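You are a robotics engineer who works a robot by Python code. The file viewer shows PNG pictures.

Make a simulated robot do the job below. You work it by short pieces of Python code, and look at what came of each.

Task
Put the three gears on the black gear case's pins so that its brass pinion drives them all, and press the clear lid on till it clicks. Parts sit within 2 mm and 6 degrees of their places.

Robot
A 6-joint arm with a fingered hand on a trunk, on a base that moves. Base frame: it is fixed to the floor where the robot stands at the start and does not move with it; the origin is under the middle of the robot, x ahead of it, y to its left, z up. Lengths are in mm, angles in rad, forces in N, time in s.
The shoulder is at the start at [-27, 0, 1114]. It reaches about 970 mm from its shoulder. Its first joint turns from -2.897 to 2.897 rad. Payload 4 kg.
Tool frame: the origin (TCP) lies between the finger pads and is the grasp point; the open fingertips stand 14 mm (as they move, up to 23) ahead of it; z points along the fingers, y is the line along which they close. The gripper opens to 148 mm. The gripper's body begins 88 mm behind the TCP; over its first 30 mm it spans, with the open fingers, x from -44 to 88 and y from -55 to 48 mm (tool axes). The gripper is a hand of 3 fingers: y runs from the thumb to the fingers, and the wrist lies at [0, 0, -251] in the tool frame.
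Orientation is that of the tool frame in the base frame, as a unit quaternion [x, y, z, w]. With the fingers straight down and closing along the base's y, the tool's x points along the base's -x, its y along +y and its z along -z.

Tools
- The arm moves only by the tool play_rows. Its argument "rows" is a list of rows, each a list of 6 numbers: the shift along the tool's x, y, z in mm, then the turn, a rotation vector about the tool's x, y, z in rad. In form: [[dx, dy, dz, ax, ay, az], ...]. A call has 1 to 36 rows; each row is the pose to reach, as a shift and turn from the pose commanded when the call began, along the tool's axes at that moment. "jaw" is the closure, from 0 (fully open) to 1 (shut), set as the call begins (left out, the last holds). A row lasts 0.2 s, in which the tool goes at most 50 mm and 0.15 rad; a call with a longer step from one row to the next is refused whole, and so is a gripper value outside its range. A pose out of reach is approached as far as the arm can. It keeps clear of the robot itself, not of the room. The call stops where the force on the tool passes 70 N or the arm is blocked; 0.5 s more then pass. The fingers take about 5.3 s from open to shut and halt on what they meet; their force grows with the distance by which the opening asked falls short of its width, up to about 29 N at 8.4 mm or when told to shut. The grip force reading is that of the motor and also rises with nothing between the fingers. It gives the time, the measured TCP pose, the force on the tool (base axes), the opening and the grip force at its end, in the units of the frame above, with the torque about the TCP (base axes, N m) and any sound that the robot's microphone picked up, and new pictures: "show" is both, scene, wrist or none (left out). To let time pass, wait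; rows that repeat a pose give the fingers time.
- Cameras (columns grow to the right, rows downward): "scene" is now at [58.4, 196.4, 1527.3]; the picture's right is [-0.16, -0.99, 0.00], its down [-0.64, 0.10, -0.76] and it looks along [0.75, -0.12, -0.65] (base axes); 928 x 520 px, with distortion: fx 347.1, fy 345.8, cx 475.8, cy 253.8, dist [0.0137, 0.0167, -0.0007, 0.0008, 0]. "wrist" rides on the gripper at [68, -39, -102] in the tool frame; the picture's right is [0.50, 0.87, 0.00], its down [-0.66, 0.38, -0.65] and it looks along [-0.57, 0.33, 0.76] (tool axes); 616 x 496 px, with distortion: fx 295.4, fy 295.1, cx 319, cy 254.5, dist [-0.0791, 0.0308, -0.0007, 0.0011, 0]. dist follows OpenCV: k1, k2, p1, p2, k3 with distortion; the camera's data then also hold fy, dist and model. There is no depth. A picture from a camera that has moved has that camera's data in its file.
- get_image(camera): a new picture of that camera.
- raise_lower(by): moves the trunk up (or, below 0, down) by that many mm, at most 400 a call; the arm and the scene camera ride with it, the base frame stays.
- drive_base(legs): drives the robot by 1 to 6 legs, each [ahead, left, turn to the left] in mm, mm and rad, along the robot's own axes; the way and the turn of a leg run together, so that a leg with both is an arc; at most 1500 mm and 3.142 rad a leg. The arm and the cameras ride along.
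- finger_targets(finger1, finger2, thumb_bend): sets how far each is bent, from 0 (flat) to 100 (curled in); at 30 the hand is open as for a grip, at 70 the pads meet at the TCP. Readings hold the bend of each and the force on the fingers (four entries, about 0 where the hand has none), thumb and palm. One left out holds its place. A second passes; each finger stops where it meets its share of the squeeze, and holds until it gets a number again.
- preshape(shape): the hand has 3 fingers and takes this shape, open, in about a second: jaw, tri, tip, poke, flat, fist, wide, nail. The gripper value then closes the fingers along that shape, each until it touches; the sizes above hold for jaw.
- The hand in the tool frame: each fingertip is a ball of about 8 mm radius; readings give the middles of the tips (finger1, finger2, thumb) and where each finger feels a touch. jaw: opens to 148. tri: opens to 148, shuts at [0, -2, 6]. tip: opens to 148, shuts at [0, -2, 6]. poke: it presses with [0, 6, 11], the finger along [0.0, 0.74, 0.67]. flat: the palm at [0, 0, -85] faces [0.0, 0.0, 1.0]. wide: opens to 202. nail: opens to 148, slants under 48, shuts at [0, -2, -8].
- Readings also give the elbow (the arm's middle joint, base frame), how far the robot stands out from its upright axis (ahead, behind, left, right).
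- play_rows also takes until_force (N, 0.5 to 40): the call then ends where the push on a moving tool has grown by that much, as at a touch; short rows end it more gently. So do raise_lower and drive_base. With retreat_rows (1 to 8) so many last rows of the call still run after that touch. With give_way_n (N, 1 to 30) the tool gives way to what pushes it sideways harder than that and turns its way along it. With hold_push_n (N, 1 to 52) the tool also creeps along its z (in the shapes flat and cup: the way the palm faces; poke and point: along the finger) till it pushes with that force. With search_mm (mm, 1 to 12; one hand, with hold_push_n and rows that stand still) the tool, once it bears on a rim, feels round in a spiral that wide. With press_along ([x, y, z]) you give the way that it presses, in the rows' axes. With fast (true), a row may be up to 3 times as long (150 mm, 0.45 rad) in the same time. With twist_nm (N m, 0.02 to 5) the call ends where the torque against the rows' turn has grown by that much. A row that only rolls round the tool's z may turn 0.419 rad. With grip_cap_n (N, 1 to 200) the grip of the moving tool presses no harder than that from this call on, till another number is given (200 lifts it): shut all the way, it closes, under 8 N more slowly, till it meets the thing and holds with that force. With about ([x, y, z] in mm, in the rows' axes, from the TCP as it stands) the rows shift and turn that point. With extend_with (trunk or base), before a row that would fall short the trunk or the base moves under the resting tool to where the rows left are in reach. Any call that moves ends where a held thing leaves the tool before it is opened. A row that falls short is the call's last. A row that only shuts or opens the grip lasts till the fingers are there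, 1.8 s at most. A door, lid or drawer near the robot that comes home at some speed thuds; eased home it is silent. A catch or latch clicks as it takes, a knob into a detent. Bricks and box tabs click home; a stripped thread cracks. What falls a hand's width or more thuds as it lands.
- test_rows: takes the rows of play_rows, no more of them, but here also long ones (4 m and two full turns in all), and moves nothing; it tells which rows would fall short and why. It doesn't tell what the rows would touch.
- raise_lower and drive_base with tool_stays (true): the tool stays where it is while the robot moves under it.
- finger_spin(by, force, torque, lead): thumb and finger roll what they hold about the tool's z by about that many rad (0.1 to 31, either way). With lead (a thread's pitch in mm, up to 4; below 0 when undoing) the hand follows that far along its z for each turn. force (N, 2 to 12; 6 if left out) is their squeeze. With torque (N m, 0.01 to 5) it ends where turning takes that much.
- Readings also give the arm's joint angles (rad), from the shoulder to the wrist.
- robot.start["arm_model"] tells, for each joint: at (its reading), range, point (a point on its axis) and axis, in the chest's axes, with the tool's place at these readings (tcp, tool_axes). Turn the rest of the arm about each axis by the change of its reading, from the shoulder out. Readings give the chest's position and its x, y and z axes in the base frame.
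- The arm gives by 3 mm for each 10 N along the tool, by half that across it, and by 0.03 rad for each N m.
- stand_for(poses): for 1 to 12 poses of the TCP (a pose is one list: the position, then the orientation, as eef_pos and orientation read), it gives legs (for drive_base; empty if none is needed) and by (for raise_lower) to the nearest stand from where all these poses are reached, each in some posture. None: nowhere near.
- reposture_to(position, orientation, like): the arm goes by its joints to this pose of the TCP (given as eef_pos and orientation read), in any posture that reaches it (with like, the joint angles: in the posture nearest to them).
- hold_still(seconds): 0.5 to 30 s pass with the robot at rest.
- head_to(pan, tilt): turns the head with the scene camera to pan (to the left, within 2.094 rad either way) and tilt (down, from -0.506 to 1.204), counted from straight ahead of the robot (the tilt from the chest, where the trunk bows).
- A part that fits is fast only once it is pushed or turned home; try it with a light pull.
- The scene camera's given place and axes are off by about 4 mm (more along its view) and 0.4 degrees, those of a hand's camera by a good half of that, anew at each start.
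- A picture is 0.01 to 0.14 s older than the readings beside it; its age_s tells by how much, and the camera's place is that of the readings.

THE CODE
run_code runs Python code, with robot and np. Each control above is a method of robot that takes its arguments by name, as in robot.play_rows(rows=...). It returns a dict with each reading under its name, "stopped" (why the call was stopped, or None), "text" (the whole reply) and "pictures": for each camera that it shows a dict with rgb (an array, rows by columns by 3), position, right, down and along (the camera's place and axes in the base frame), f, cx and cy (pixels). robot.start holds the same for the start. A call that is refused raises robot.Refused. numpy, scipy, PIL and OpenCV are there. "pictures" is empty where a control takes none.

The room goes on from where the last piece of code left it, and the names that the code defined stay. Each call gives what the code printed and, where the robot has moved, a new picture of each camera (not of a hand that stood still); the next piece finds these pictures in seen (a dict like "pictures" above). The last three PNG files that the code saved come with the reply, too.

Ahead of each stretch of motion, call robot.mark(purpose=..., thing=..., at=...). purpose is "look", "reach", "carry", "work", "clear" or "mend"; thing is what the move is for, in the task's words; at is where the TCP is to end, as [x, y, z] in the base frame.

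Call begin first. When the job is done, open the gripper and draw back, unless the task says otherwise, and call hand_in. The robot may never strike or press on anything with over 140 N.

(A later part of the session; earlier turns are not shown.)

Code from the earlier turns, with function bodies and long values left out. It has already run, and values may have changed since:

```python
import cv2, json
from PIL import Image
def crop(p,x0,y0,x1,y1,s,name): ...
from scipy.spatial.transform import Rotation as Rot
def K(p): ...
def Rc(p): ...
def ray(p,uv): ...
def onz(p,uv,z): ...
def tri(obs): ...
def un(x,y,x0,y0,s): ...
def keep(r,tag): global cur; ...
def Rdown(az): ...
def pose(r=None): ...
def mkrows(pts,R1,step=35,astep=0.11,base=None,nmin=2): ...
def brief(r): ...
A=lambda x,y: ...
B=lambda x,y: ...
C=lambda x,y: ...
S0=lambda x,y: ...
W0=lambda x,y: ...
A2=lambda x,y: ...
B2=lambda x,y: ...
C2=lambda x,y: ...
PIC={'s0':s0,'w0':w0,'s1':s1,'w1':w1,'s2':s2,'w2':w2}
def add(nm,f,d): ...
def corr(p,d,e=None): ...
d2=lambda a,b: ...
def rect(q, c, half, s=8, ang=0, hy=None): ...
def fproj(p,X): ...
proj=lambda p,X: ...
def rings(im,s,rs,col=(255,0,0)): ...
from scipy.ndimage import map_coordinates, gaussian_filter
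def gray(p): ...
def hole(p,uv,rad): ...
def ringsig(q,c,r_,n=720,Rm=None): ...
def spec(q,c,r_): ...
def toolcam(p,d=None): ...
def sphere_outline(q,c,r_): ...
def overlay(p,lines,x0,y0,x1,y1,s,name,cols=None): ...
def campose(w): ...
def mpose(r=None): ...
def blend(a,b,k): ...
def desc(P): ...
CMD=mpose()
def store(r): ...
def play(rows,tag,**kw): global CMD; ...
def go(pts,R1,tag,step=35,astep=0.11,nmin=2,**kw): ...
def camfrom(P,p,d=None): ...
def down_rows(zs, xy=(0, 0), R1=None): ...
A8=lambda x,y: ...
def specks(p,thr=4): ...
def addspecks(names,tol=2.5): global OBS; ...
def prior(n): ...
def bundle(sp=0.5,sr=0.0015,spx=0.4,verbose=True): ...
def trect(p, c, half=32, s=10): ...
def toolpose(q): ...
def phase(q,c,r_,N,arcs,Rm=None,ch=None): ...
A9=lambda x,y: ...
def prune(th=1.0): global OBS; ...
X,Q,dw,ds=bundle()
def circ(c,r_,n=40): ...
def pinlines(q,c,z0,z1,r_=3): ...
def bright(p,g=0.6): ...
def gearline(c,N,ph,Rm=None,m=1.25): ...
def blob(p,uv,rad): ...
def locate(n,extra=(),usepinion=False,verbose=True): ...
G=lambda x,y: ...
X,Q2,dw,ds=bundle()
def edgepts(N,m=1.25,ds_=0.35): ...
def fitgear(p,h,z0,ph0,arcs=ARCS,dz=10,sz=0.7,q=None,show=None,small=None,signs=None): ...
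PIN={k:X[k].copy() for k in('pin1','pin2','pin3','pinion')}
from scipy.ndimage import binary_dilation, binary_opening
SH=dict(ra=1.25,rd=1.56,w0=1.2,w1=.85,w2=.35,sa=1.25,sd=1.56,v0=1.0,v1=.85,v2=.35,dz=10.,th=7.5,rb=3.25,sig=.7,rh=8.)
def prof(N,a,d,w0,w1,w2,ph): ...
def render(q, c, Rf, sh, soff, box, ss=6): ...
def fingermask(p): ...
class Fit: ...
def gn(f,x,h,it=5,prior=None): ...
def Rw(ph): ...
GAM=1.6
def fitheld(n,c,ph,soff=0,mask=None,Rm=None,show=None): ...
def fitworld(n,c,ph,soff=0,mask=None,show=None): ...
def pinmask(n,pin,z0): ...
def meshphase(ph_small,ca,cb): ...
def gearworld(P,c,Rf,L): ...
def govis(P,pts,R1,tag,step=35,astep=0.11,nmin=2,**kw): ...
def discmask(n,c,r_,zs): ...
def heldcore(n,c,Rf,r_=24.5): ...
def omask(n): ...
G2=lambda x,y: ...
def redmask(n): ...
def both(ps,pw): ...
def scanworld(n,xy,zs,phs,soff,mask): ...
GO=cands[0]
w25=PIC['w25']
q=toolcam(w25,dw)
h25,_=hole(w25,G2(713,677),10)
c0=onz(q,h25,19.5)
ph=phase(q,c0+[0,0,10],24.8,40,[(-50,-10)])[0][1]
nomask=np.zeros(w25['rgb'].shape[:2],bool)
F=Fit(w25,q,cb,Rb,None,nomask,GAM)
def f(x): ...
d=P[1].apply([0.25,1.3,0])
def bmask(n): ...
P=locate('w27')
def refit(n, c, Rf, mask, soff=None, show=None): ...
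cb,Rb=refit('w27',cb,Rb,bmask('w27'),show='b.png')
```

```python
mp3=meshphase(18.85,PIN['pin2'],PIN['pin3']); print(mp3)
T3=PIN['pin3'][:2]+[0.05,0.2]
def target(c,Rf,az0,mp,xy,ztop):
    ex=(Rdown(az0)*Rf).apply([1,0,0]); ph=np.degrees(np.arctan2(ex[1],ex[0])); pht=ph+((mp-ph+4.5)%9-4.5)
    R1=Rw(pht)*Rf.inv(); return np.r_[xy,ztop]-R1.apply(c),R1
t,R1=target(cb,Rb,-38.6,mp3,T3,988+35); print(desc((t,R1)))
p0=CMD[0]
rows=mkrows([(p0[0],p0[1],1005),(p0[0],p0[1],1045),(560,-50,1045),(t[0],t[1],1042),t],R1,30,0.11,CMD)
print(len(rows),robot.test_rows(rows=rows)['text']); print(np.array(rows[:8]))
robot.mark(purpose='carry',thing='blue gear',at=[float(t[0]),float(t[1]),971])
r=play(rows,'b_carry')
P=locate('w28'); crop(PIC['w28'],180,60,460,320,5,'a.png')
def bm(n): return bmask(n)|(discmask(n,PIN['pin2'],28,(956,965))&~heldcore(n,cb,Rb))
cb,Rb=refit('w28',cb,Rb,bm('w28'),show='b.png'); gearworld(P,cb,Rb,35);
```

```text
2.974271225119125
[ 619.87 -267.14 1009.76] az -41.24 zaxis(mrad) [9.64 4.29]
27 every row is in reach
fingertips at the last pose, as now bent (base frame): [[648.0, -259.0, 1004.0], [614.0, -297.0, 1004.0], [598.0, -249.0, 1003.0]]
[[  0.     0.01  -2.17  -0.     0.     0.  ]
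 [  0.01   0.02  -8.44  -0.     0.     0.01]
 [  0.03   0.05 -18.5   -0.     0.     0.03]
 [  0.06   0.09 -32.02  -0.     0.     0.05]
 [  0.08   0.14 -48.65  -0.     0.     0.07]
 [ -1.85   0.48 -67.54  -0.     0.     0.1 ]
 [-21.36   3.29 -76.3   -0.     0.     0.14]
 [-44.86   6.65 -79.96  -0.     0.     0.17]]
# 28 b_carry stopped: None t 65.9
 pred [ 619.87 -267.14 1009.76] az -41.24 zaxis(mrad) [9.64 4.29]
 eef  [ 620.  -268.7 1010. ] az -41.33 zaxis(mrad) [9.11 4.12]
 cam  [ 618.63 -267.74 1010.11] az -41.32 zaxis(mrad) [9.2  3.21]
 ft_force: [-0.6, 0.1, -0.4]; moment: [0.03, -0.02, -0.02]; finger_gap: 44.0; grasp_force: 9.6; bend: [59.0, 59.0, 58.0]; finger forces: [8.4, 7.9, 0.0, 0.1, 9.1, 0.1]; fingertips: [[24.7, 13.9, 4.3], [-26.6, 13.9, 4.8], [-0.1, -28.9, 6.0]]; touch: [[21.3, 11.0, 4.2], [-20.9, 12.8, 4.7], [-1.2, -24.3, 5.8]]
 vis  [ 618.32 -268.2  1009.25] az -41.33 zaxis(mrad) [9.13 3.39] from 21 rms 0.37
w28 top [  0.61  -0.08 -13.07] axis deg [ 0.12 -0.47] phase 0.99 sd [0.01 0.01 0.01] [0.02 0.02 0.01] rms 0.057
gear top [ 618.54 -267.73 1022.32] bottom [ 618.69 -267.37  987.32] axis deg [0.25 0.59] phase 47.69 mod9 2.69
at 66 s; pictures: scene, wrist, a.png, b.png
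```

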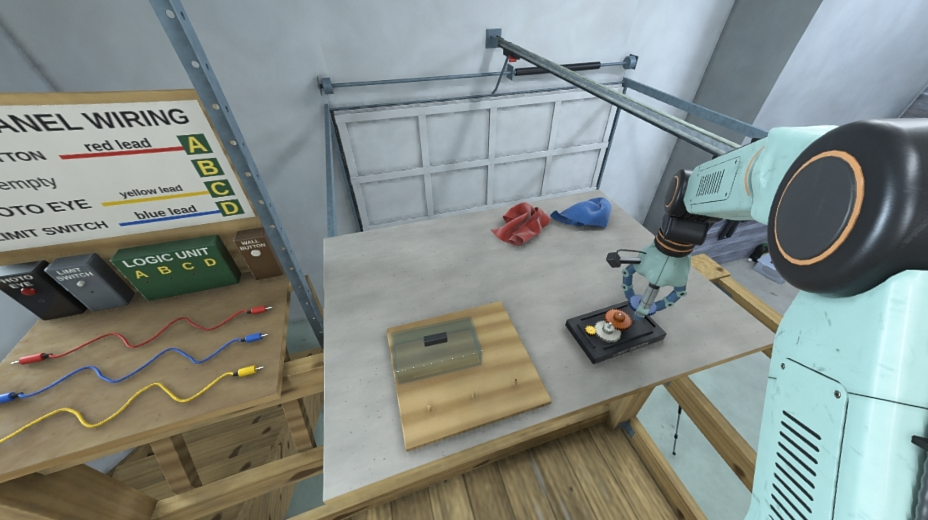

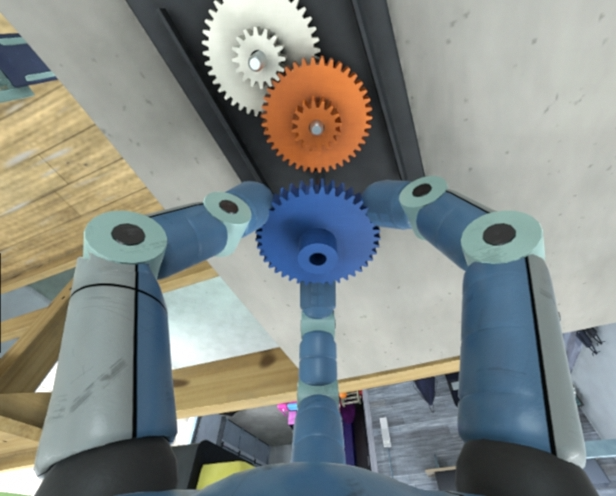

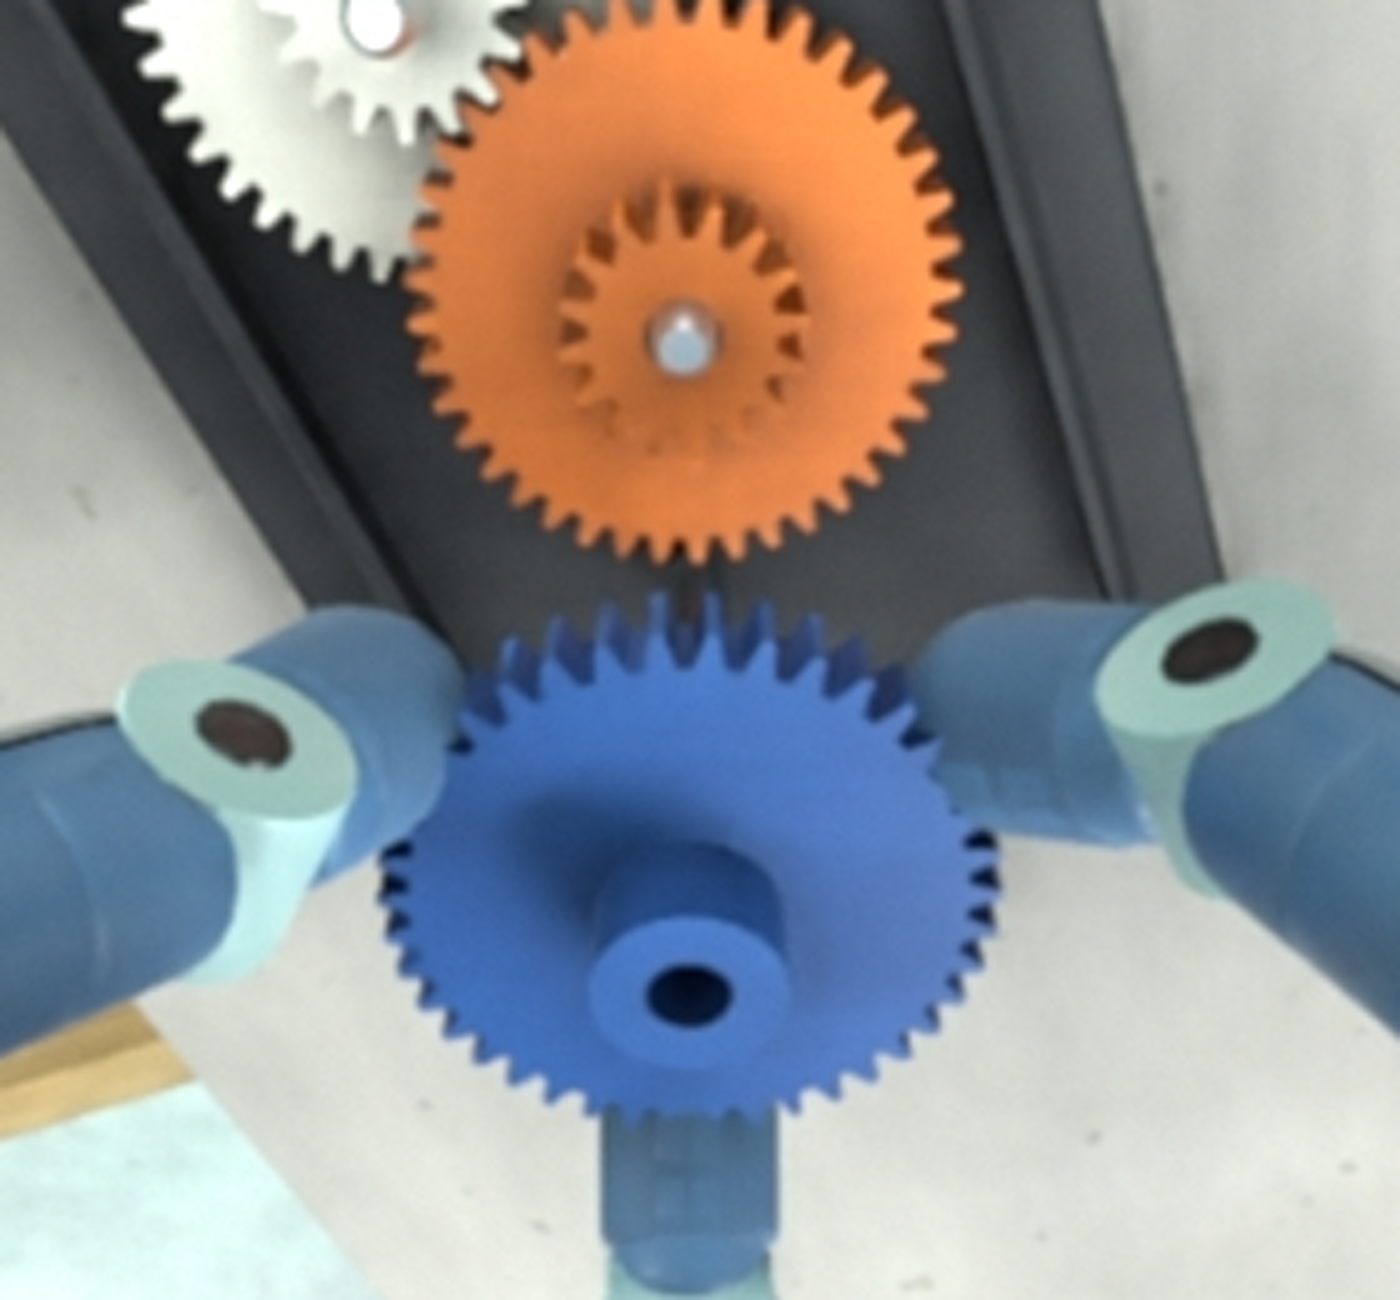

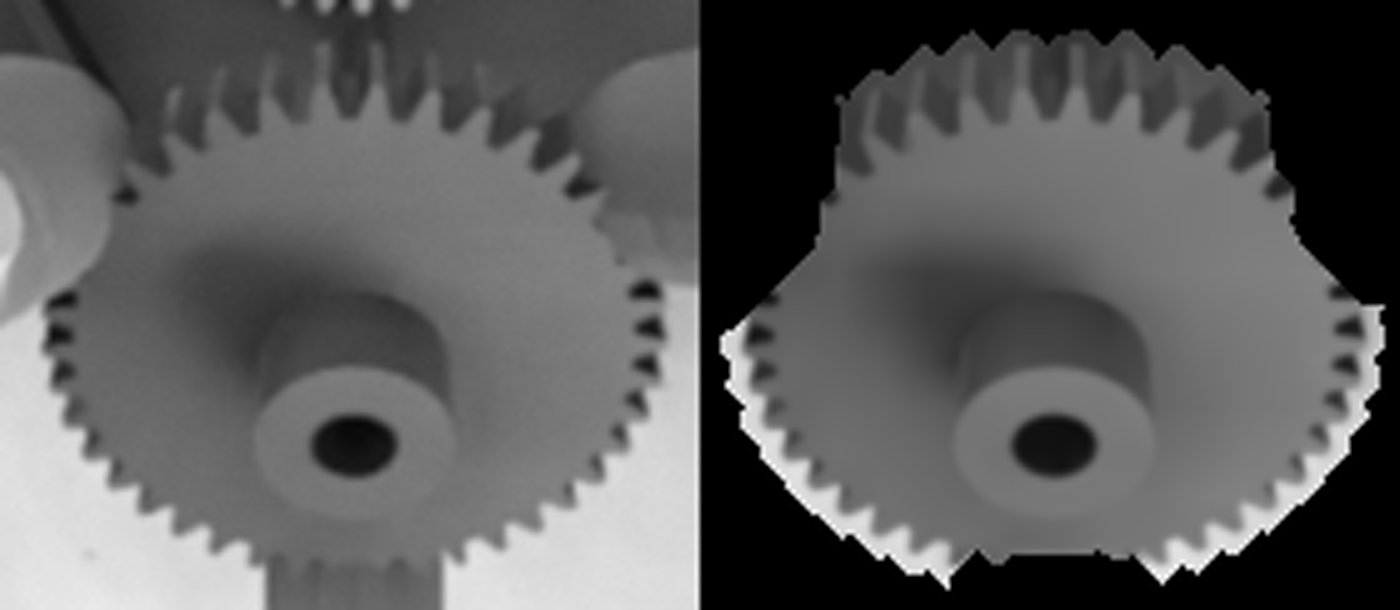

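```python
def om(n): return fingermask(PIC[n])|pinmask(n,PIN['pin2'],972)|(discmask(n,PIN['pin1'],28,(947,955))&~discmask(n,PIN['pin2'],23,(963.9,)))
GO2=fitworld('w28',[625.56,-232.27,973.9],18.85,mask=om('w28'))
off=GO2[0]-GO[0]; print('offset of this picture',off)
if np.linalg.norm(off[:2])<1.2:
    t,R1=target(cb,Rb,-41,mp3,T3+off[:2],981+35); print(desc((t,R1)))
    r=govis(P,[t],R1,'b_over',step=5,nmin=3)
    P=locate('w29'); cb,Rb=refit('w29',cb,Rb,bm('w29')); top,bot,ph=gearworld(P,cb,Rb,35)
    GO2=fitworld('w29',[625.56,-232.27,973.9],18.85,mask=om('w29')); off=GO2[0]-GO[0]; print(off,'aim',T3+off[:2])
```

```text
w28 top [ 625.37 -232.33  973.78] axis deg [-0.17  0.11] phase 18.92 sd [0.01 0.01 0.02] [0.03 0.03 0.01] rms 0.066
offset of this picture [-0.19 -0.06 -0.14]
[ 619.9  -267.09 1002.94] az -41.04 zaxis(mrad) [ 4.82 -6.93]
# 29 b_over stopped: None t 66.8
 pred [ 621.29 -266.35 1003.54] az -40.98 zaxis(mrad) [ 5.2  -6.23]
 eef  [ 621.4 -266.4 1002.7] az -41.23 zaxis(mrad) [ 6.12 -3.81]
 cam  [ 621.08 -265.07 1002.05] az -41.38 zaxis(mrad) [ 9.57 -5.05]
 ft_force: [-1.5, -0.4, -0.4]; moment: [0.03, 0.0, 0.0]; finger_gap: 44.0; grasp_force: 10.2; bend: [59.0, 59.0, 58.0]; finger forces: [8.4, 7.9, 0.1, 0.0, 9.2, 0.1]; fingertips: [[24.7, 13.9, 4.3], [-26.6, 13.9, 4.8], [-0.1, -28.9, 6.0]]; touch: [[21.1, 10.6, 5.0], [-20.5, 12.5, 4.5], [-0.9, -24.1, 6.5]]
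 vis  [ 619.41 -266.64 1002.41] az -41.28 zaxis(mrad) [ 8.34 -5.33] from 18 rms 0.3
w29 top [  0.6   -0.08 -13.05] axis deg [ 0.14 -0.46] phase 0.99 sd [0.01 0.01 0.01] [0.02 0.02 0.01] rms 0.061
gear top [ 619.64 -266.06 1015.46] bottom [ 619.78 -266.    980.46] axis deg [0.22 0.11] phase 47.74 mod9 2.74
w29 top [ 625.27 -232.32  973.73] axis deg [-0.13 -0.01] phase 18.95 sd [0.01 0.01 0.02] [0.03 0.03 0.01] rms 0.07
[-0.29 -0.05 -0.19] aim [ 620.08 -266.48]
at 67 s; pictures: scene, wrist
```

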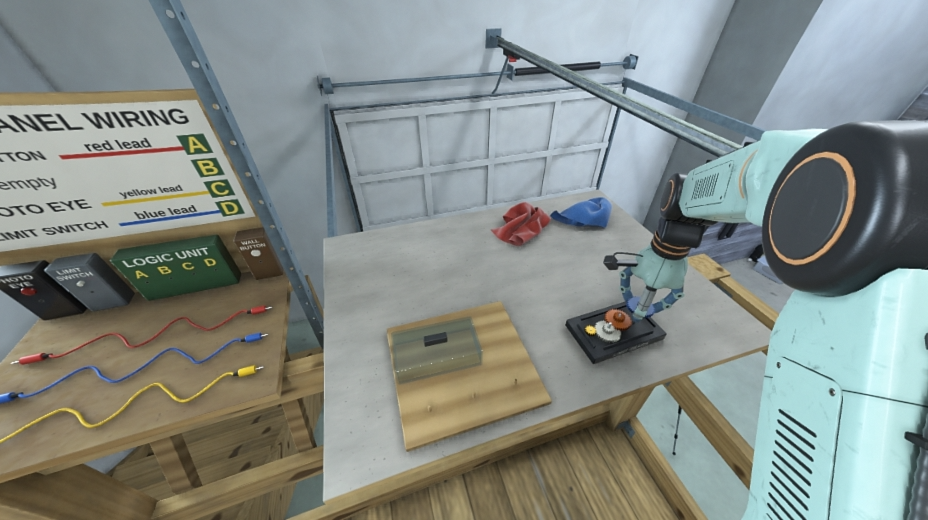

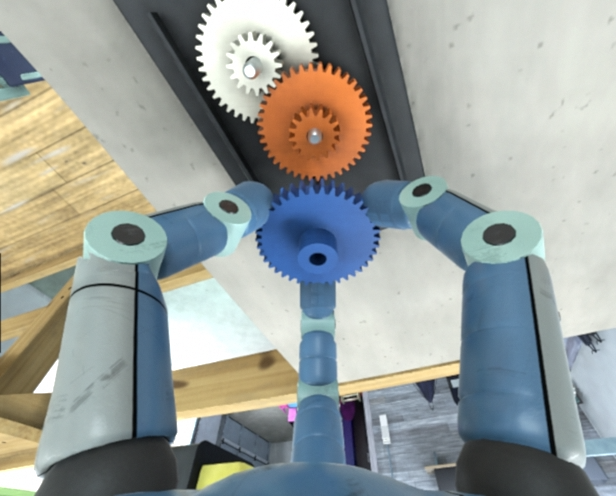

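```python
r=play(down_rows([1,2,3.5,5,6.5,8.5,11,14,17,20,22],(0.3,-0.5)),'b_on',until_force=5)
P=locate('w30'); cb,Rb=refit('w30',cb,Rb,bm('w30')); top,bot,ph=gearworld(P,cb,Rb,35)
crop(PIC['w30'],180,60,460,320,5,'a.png')
```

```text
# 30 b_on stopped: None t 69.3
 pred [ 621.57 -266.67  981.19] az -41.08 zaxis(mrad) [ 5.99 -5.69]
 eef  [ 621.8 -267.7  981.6] az -41.23 zaxis(mrad) [ 8.77 -4.81]
 cam  [ 620.37 -265.78  981.29] az -41.35 zaxis(mrad) [10.11 -3.13]
 ft_force: [0.7, -0.5, -0.4]; moment: [-0.06, 0.0, 0.0]; finger_gap: 44.0; grasp_force: 9.6; bend: [59.0, 59.0, 58.0]; finger forces: [8.4, 7.8, 0.0, 0.0, 9.1, 0.0]; fingertips: [[24.7, 13.9, 4.3], [-26.6, 13.9, 4.8], [-0.1, -28.9, 6.0]]; touch: [[20.6, 11.5, 4.8], [-21.7, 12.9, 5.0], [-1.1, -24.6, 6.3]]
 vis  [ 619.73 -267.64  980.8 ] az -41.28 zaxis(mrad) [ 8.81 -5.05] from 18 rms 0.27
w30 top [  0.63  -0.07 -13.09] axis deg [ 0.02 -0.5 ] phase 1.0 sd [0.01 0.01 0.02] [0.03 0.03 0.02] rms 0.122
gear top [ 619.98 -267.05  993.88] bottom [ 620.07 -267.02  958.88] axis deg [0.14 0.06] phase 47.72 mod9 2.72
at 69 s; pictures: scene, wrist, a.png
```

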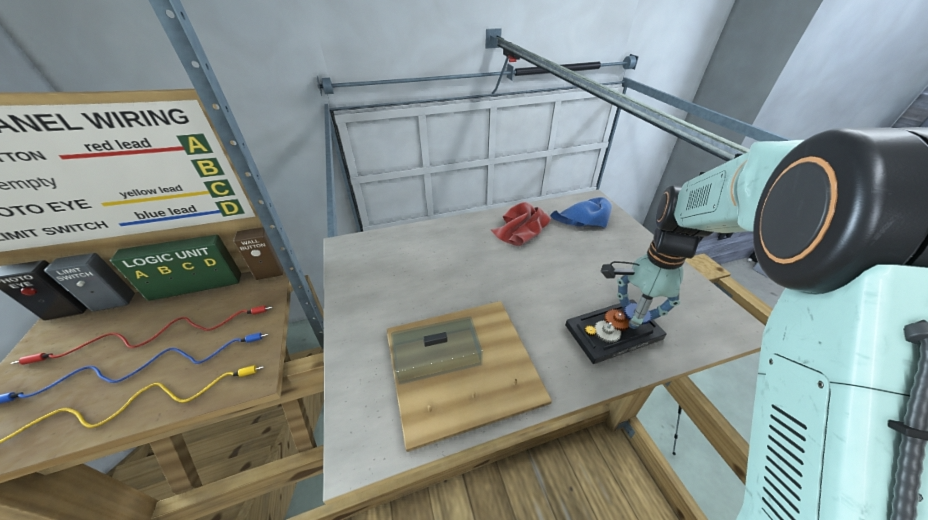

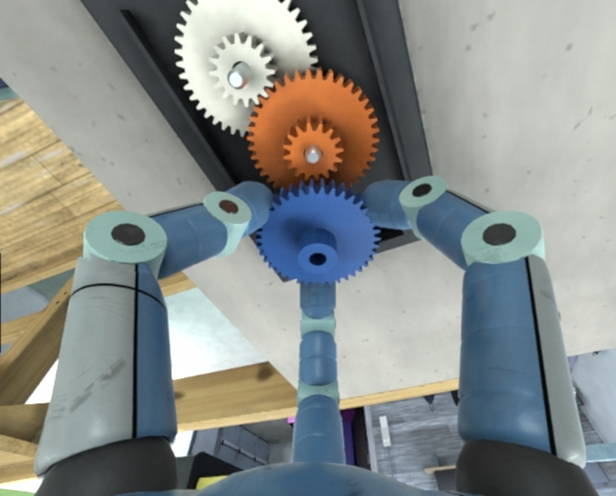

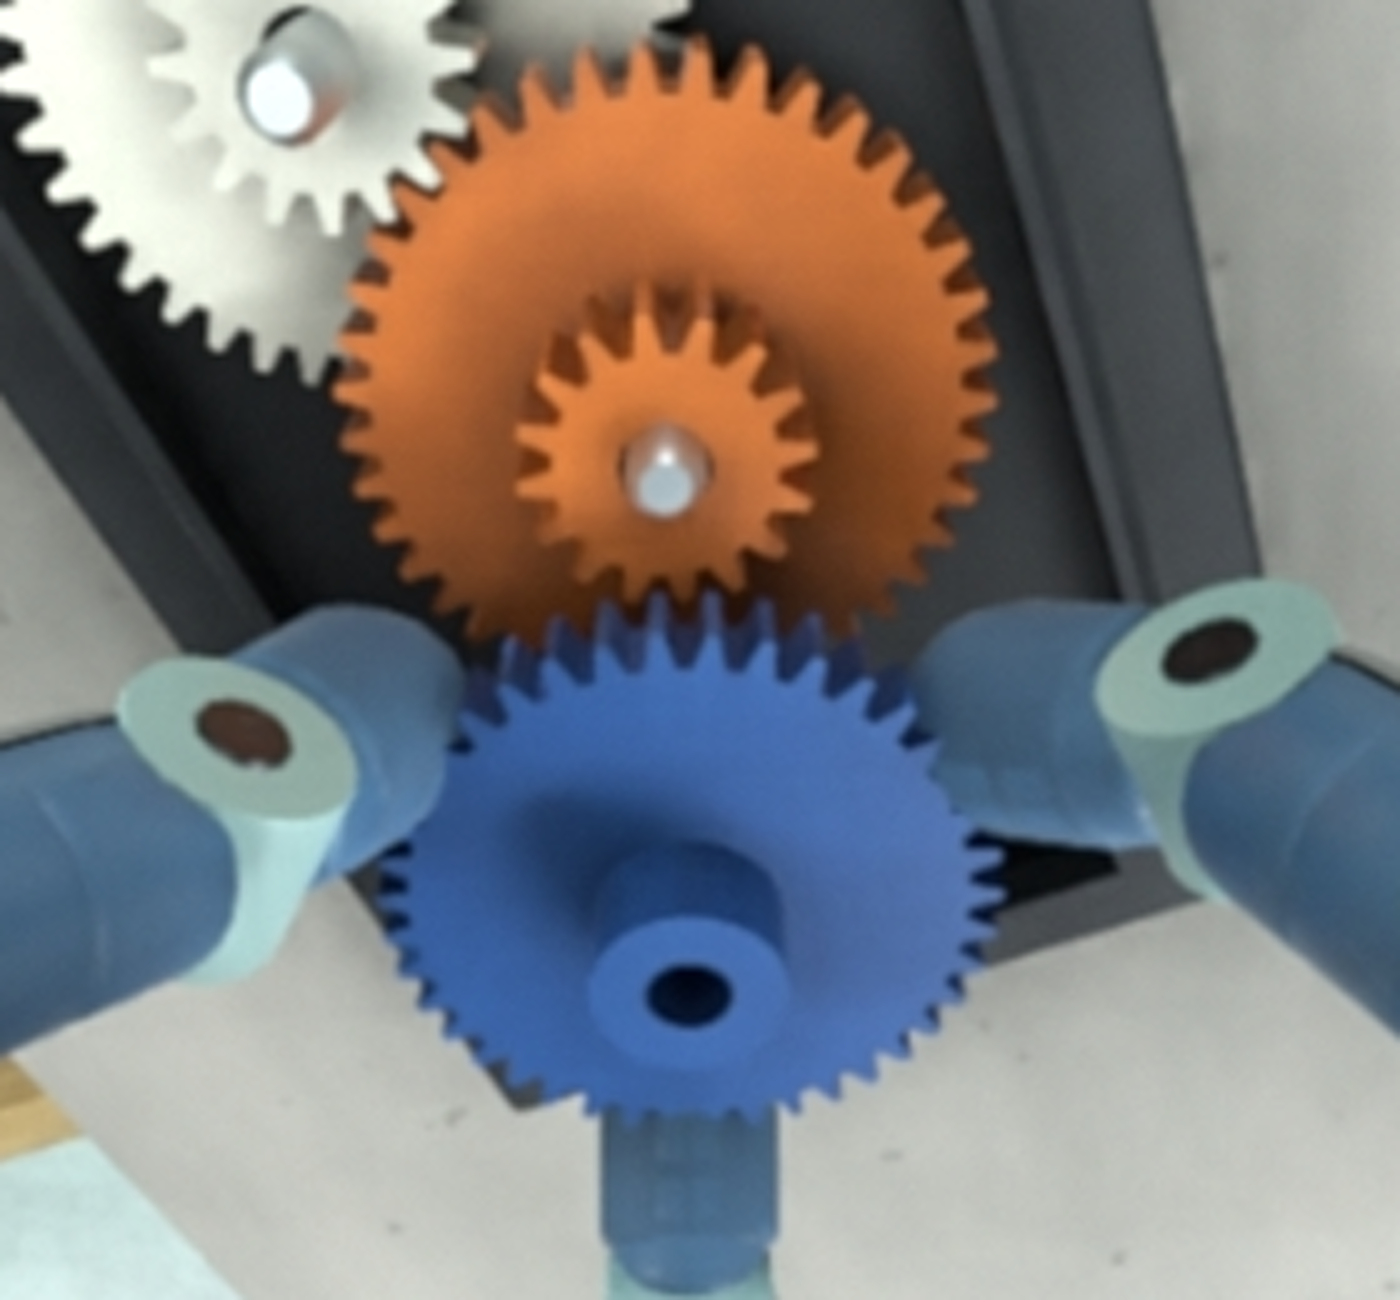

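```python
r=play(down_rows([1.2,2.6,4,5.5,7,8.3,9.3],(0,0.2)),'b_seat',until_force=3.5)
P=locate('w31'); cb,Rb=refit('w31',cb,Rb,bm('w31')); top,bot,ph=gearworld(P,cb,Rb,35)
if top[2]<987.5:
    robot.mark(purpose='clear',thing='blue gear',at=[620,-267,972])
    r=play([[0,0,0,0,0,0]],'b_open',jaw=0.59)
    P=locate('w32'); cb,Rb=refit('w32',cb+[0,0,top[2]-982.8],Rb,bm('w32')); top,bot,ph=gearworld(P,cb,Rb,35)
crop(r['pictures']['wrist'],180,60,460,320,5,'a.png')
```

```text
# 31 b_seat stopped: None t 71.1
 pred [ 621.43 -266.49  971.97] az -41.14 zaxis(mrad) [ 7.03 -5.17]
 eef  [ 622.1 -267.   970.8] az -41.23 zaxis(mrad) [ 8.77 -4.81]
 cam  [ 621.32 -265.26  970.73] az -41.28 zaxis(mrad) [10.67 -3.76]
 ft_force: [0.5, 0.7, -0.1]; moment: [0.01, -0.03, 0.0]; finger_gap: 44.0; grasp_force: 9.8; bend: [59.0, 59.0, 58.0]; finger forces: [8.5, 7.8, 0.0, 0.1, 9.0, 0.0]; fingertips: [[24.7, 13.9, 4.3], [-26.6, 13.9, 4.8], [-0.1, -28.9, 6.0]]; touch: [[21.0, 11.0, 5.0], [-21.4, 13.1, 5.4], [-0.1, -24.5, 5.8]]
 vis  [ 619.55 -267.08  971.41] az -41.28 zaxis(mrad) [ 9.37 -5.64] from 16 rms 0.28
w31 top [  0.72  -0.14 -13.25] axis deg [ 0.13 -0.43] phase 0.91 sd [0.01 0.01 0.02] [0.02 0.03 0.02] rms 0.094
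gear top [ 619.79 -266.38  984.66] bottom [ 619.98 -266.34  949.66] axis deg [0.31 0.06] phase 47.81 mod9 2.81
# 32 b_open stopped: None t 72.1
 pred [ 621.51 -266.38  971.61] az -41.17 zaxis(mrad) [ 7.83 -4.9 ]
 eef  [ 622.1 -267.   971. ] az -41.23 zaxis(mrad) [ 8.77 -4.81]
 cam  [ 621.35 -265.28  970.94] az -41.28 zaxis(mrad) [10.87 -3.89]
 ft_force: [0.7, 0.4, 0.3]; mean force: [0.02, 0.01, 0.01]; moment: [0.0, 0.02, 0.01]; finger_gap: 60.7; grasp_force: 0.1; bend: [54.0, 54.0, 54.0]; finger forces: [0.0, 0.1, 0.1, 0.1, 0.0, 0.1]; fingertips: [[33.4, 19.0, 6.1], [-32.8, 18.4, 5.5], [-0.2, -38.4, 5.7]]
 vis  [ 619.61 -267.09  971.56] az -41.27 zaxis(mrad) [ 9.16 -5.59] from 18 rms 0.29
w32 top [  0.59   0.67 -10.76] axis deg [ 0.28 -0.85] phase 4.77 sd [0.03 0.03 0.04] [0.07 0.07 0.05] rms 0.244
gear top [ 620.4  -267.03  982.33] bottom [ 620.44 -266.76  947.33] axis deg [0.07 0.45] phase 43.97 mod9 7.97
at 72 s; pictures: scene, wrist, a.png
```

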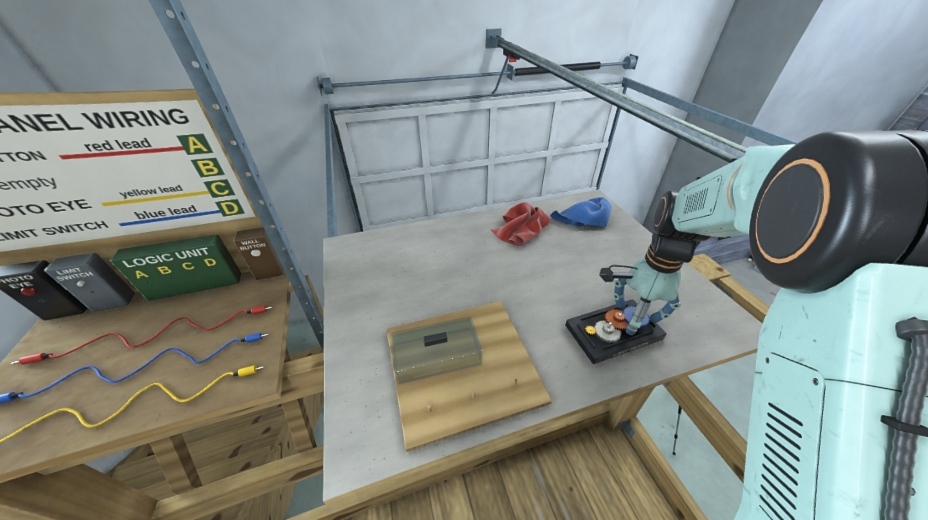

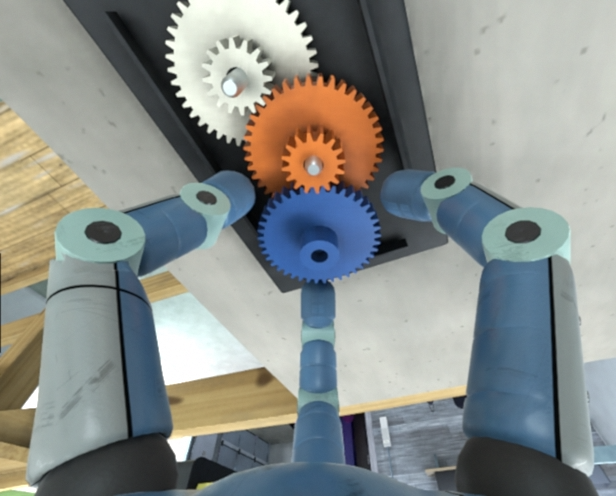

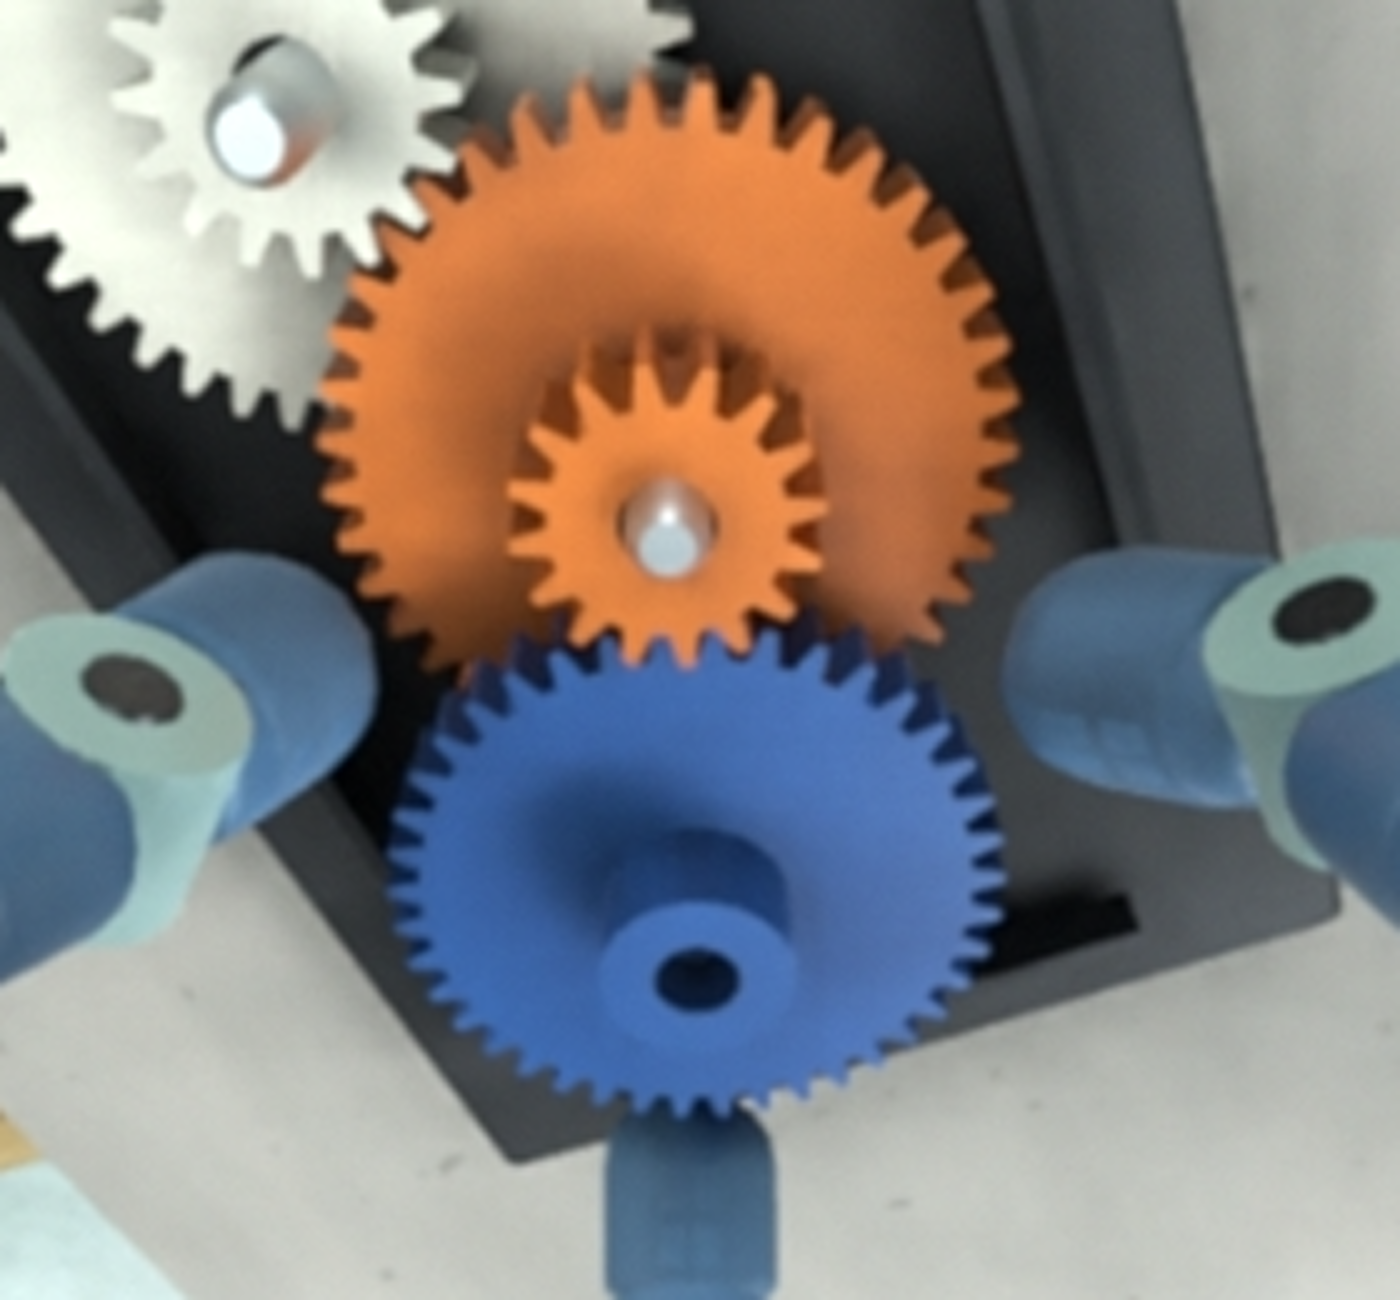

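```python
n='w32'; GB=fitworld(n,[620.1,-266.5,982.8],2.9,None,mask=bmask(n)|binary_dilation(redmask(n),iterations=3))
cc=np.mean([X[k] for k in('cnl','cfl','cfr','cnr')],0)
v=(X['cnl']+X['cfl']-X['cnr']-X['cfr'])/2; yaw=np.degrees(np.arctan2(v[1],v[0]))-90; print(cc,yaw,np.linalg.norm(v),np.linalg.norm(X['cfl']-X['cnl']))
def grid(im,s,step=10):
    im=im.copy(); h,w=im.shape[:2]
    for k in range(-12,13):
        x=int(w/2-k*step*s); y=int(h/2-k*step*s)
        if 0<=x<w: cv2.line(im,(x,0),(x,12),(255,0,0)); cv2.putText(im,str(k*step),(x-12,26),0,.4,(255,0,0))
        if 0<=y<h: cv2.line(im,(0,y),(12,y),(255,0,0)); cv2.putText(im,str(k*step),(14,y+4),0,.4,(255,0,0))
    return im
def br(q,k=2.2):
    q=dict(q); q['rgb']=np.clip(q['rgb']*float(k),0,255).astype(np.uint8); return q
Image.fromarray(np.vstack([grid(rect(br(Q[n]),cc,56,7,yaw,95),7) for n in('w8','w9')])).save('a.png')
lc=np.array([612,140,940.1])
Image.fromarray(np.vstack([grid(rect(Q[n],lc+[0,0,43],60,6,6,100),6) for n in('w2','s2')])).save('b.png')
```

```text
w32 top [ 620.44 -266.71  982.7 ] axis deg [-0.04 -0.  ] phase 3.43 sd [0.01 0.01 0.02] [0.02 0.02 0.01] rms 0.11
[ 618.5  -227.34  947.14] 11.536993945481015 174.58815096057893 101.92940363900367
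at 72 s; pictures: a.png, b.png
```

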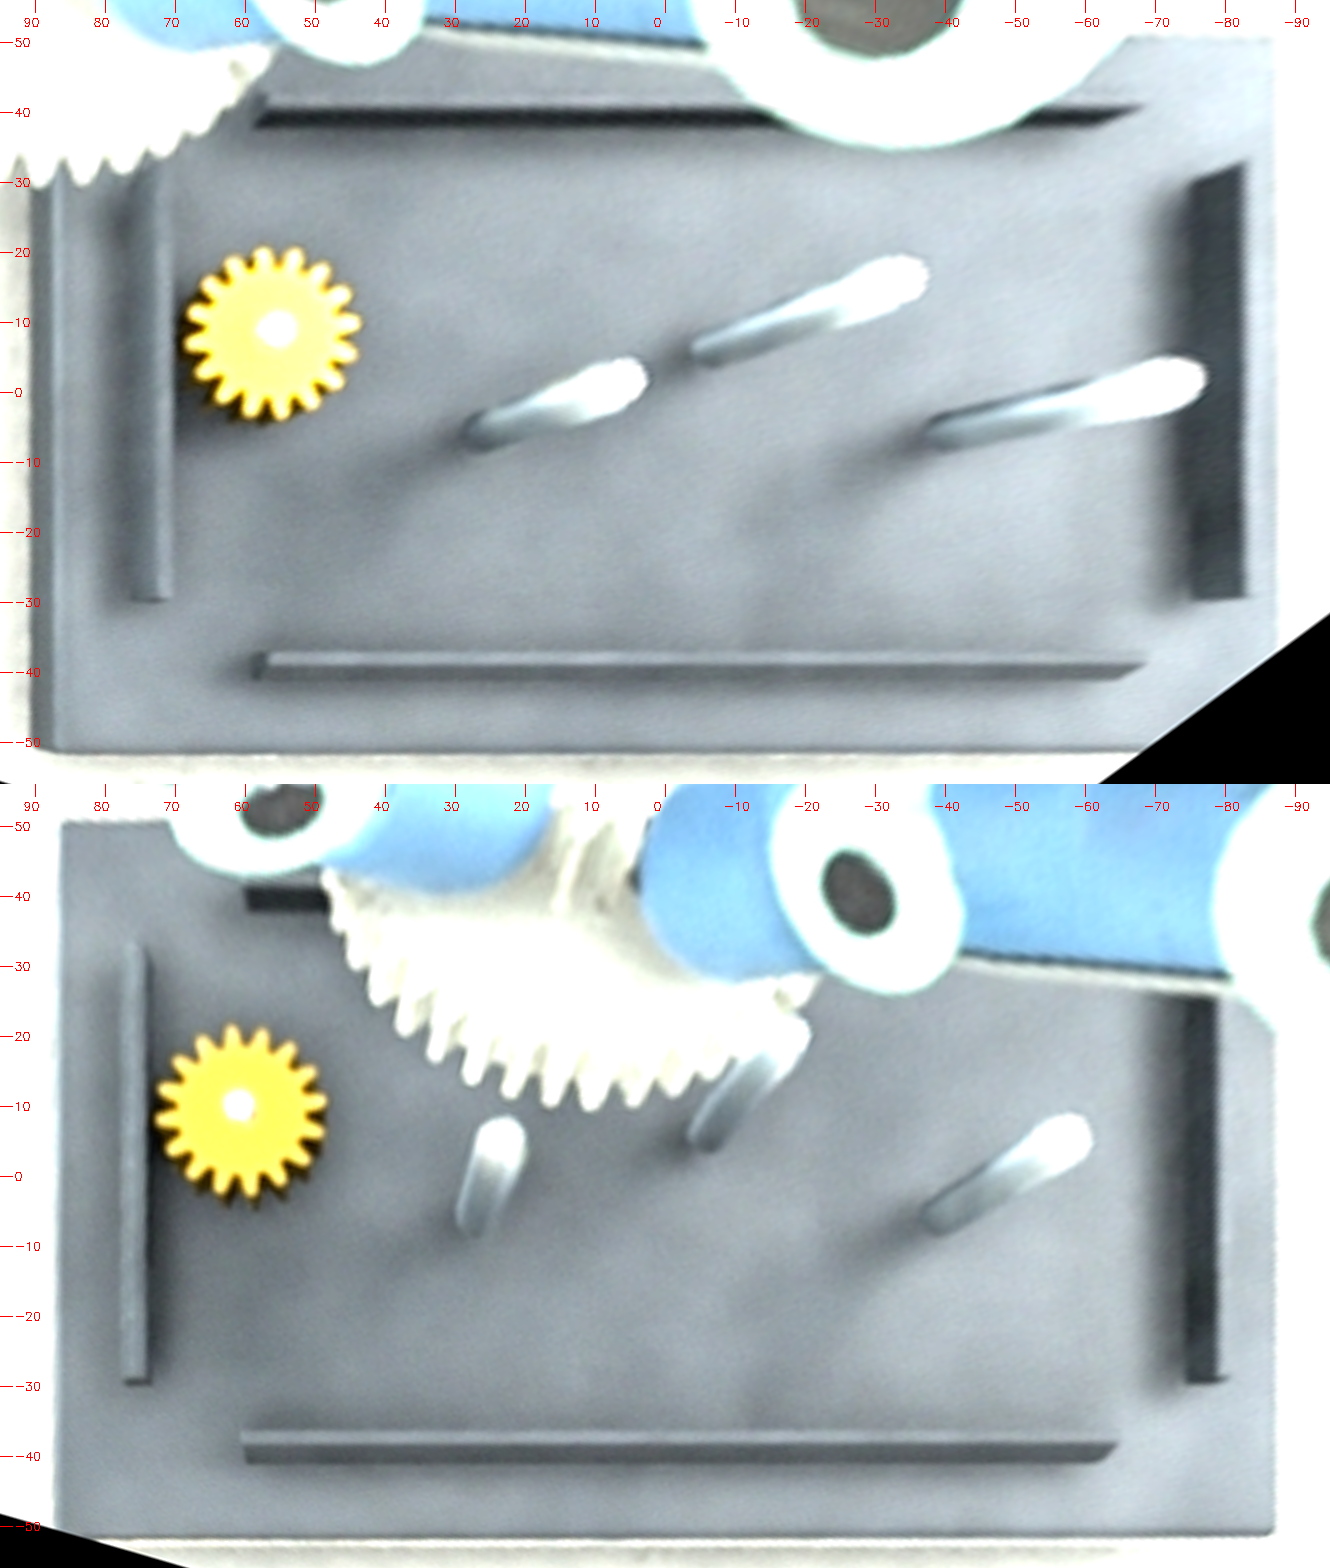

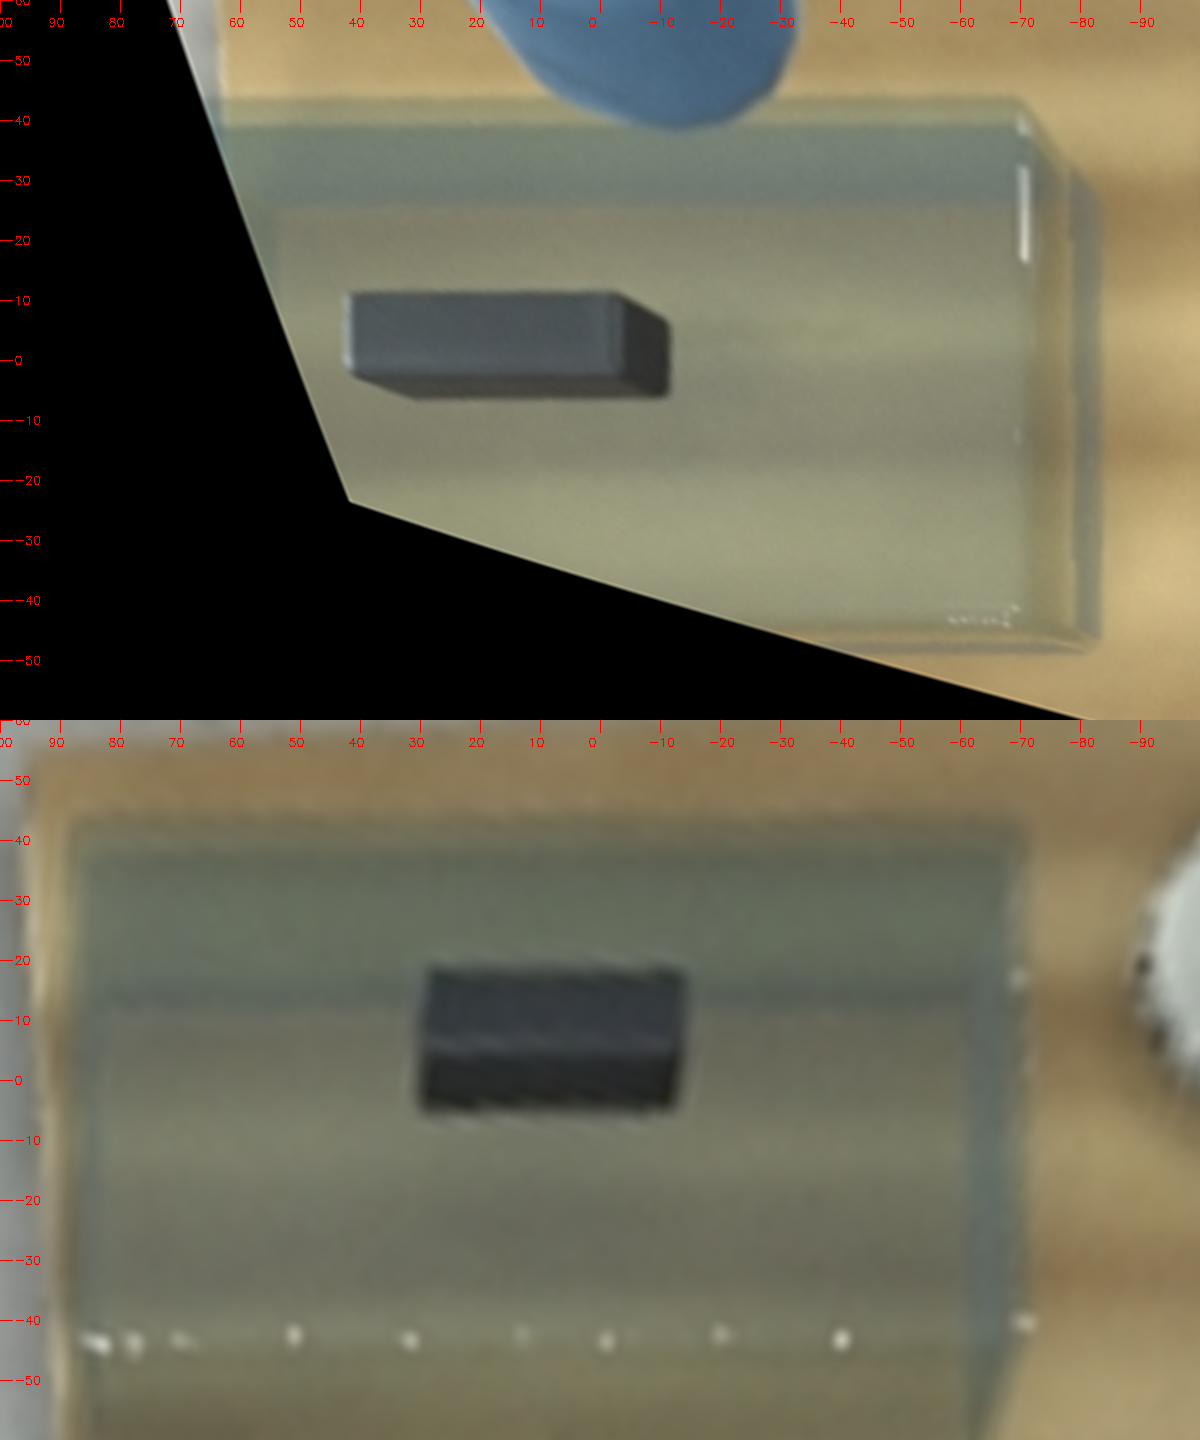

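```python
robot.mark(purpose='reach',thing='clear lid',at=[616,149,995])
p0=CMD[0]
r=go([(p0[0],p0[1],1010),(p0[0],p0[1],1050),(616,-50,1055),(616,149,1055),(616,149,1030)],Rdown(6),'l_near',step=34)
P=locate('w33'); crop(PIC['w33'],60,0,600,380,2.6,'a.png')
```

```text
# 33 l_near stopped: None t 76.8
 pred [ 616.  149. 1030.] az 6.00 zaxis(mrad) [-0.  0.]
 eef  [ 614.6  147.4 1030.2] az 6.16 zaxis(mrad) [-8.47 -0.46]
 cam  [ 612.6   149.   1029.04] az 6.11 zaxis(mrad) [-8.19  1.31]
 ft_force: [-0.1, 0.3, 0.5]; moment: [0.01, 0.0, 0.01]; finger_gap: 60.8; grasp_force: 0.0; bend: [54.0, 54.0, 54.0]; finger forces: [0.1, 0.0, 0.0, 0.0, 0.0, 0.0]; fingertips: [[33.4, 19.0, 6.1], [-32.8, 18.4, 5.5], [-0.2, -38.4, 5.7]]
 vis  [ 613.19  147.44 1030.3 ] az 6.15 zaxis(mrad) [-7.14 -0.33] from 14 rms 0.35
at 77 s; pictures: scene, wrist, a.png
```

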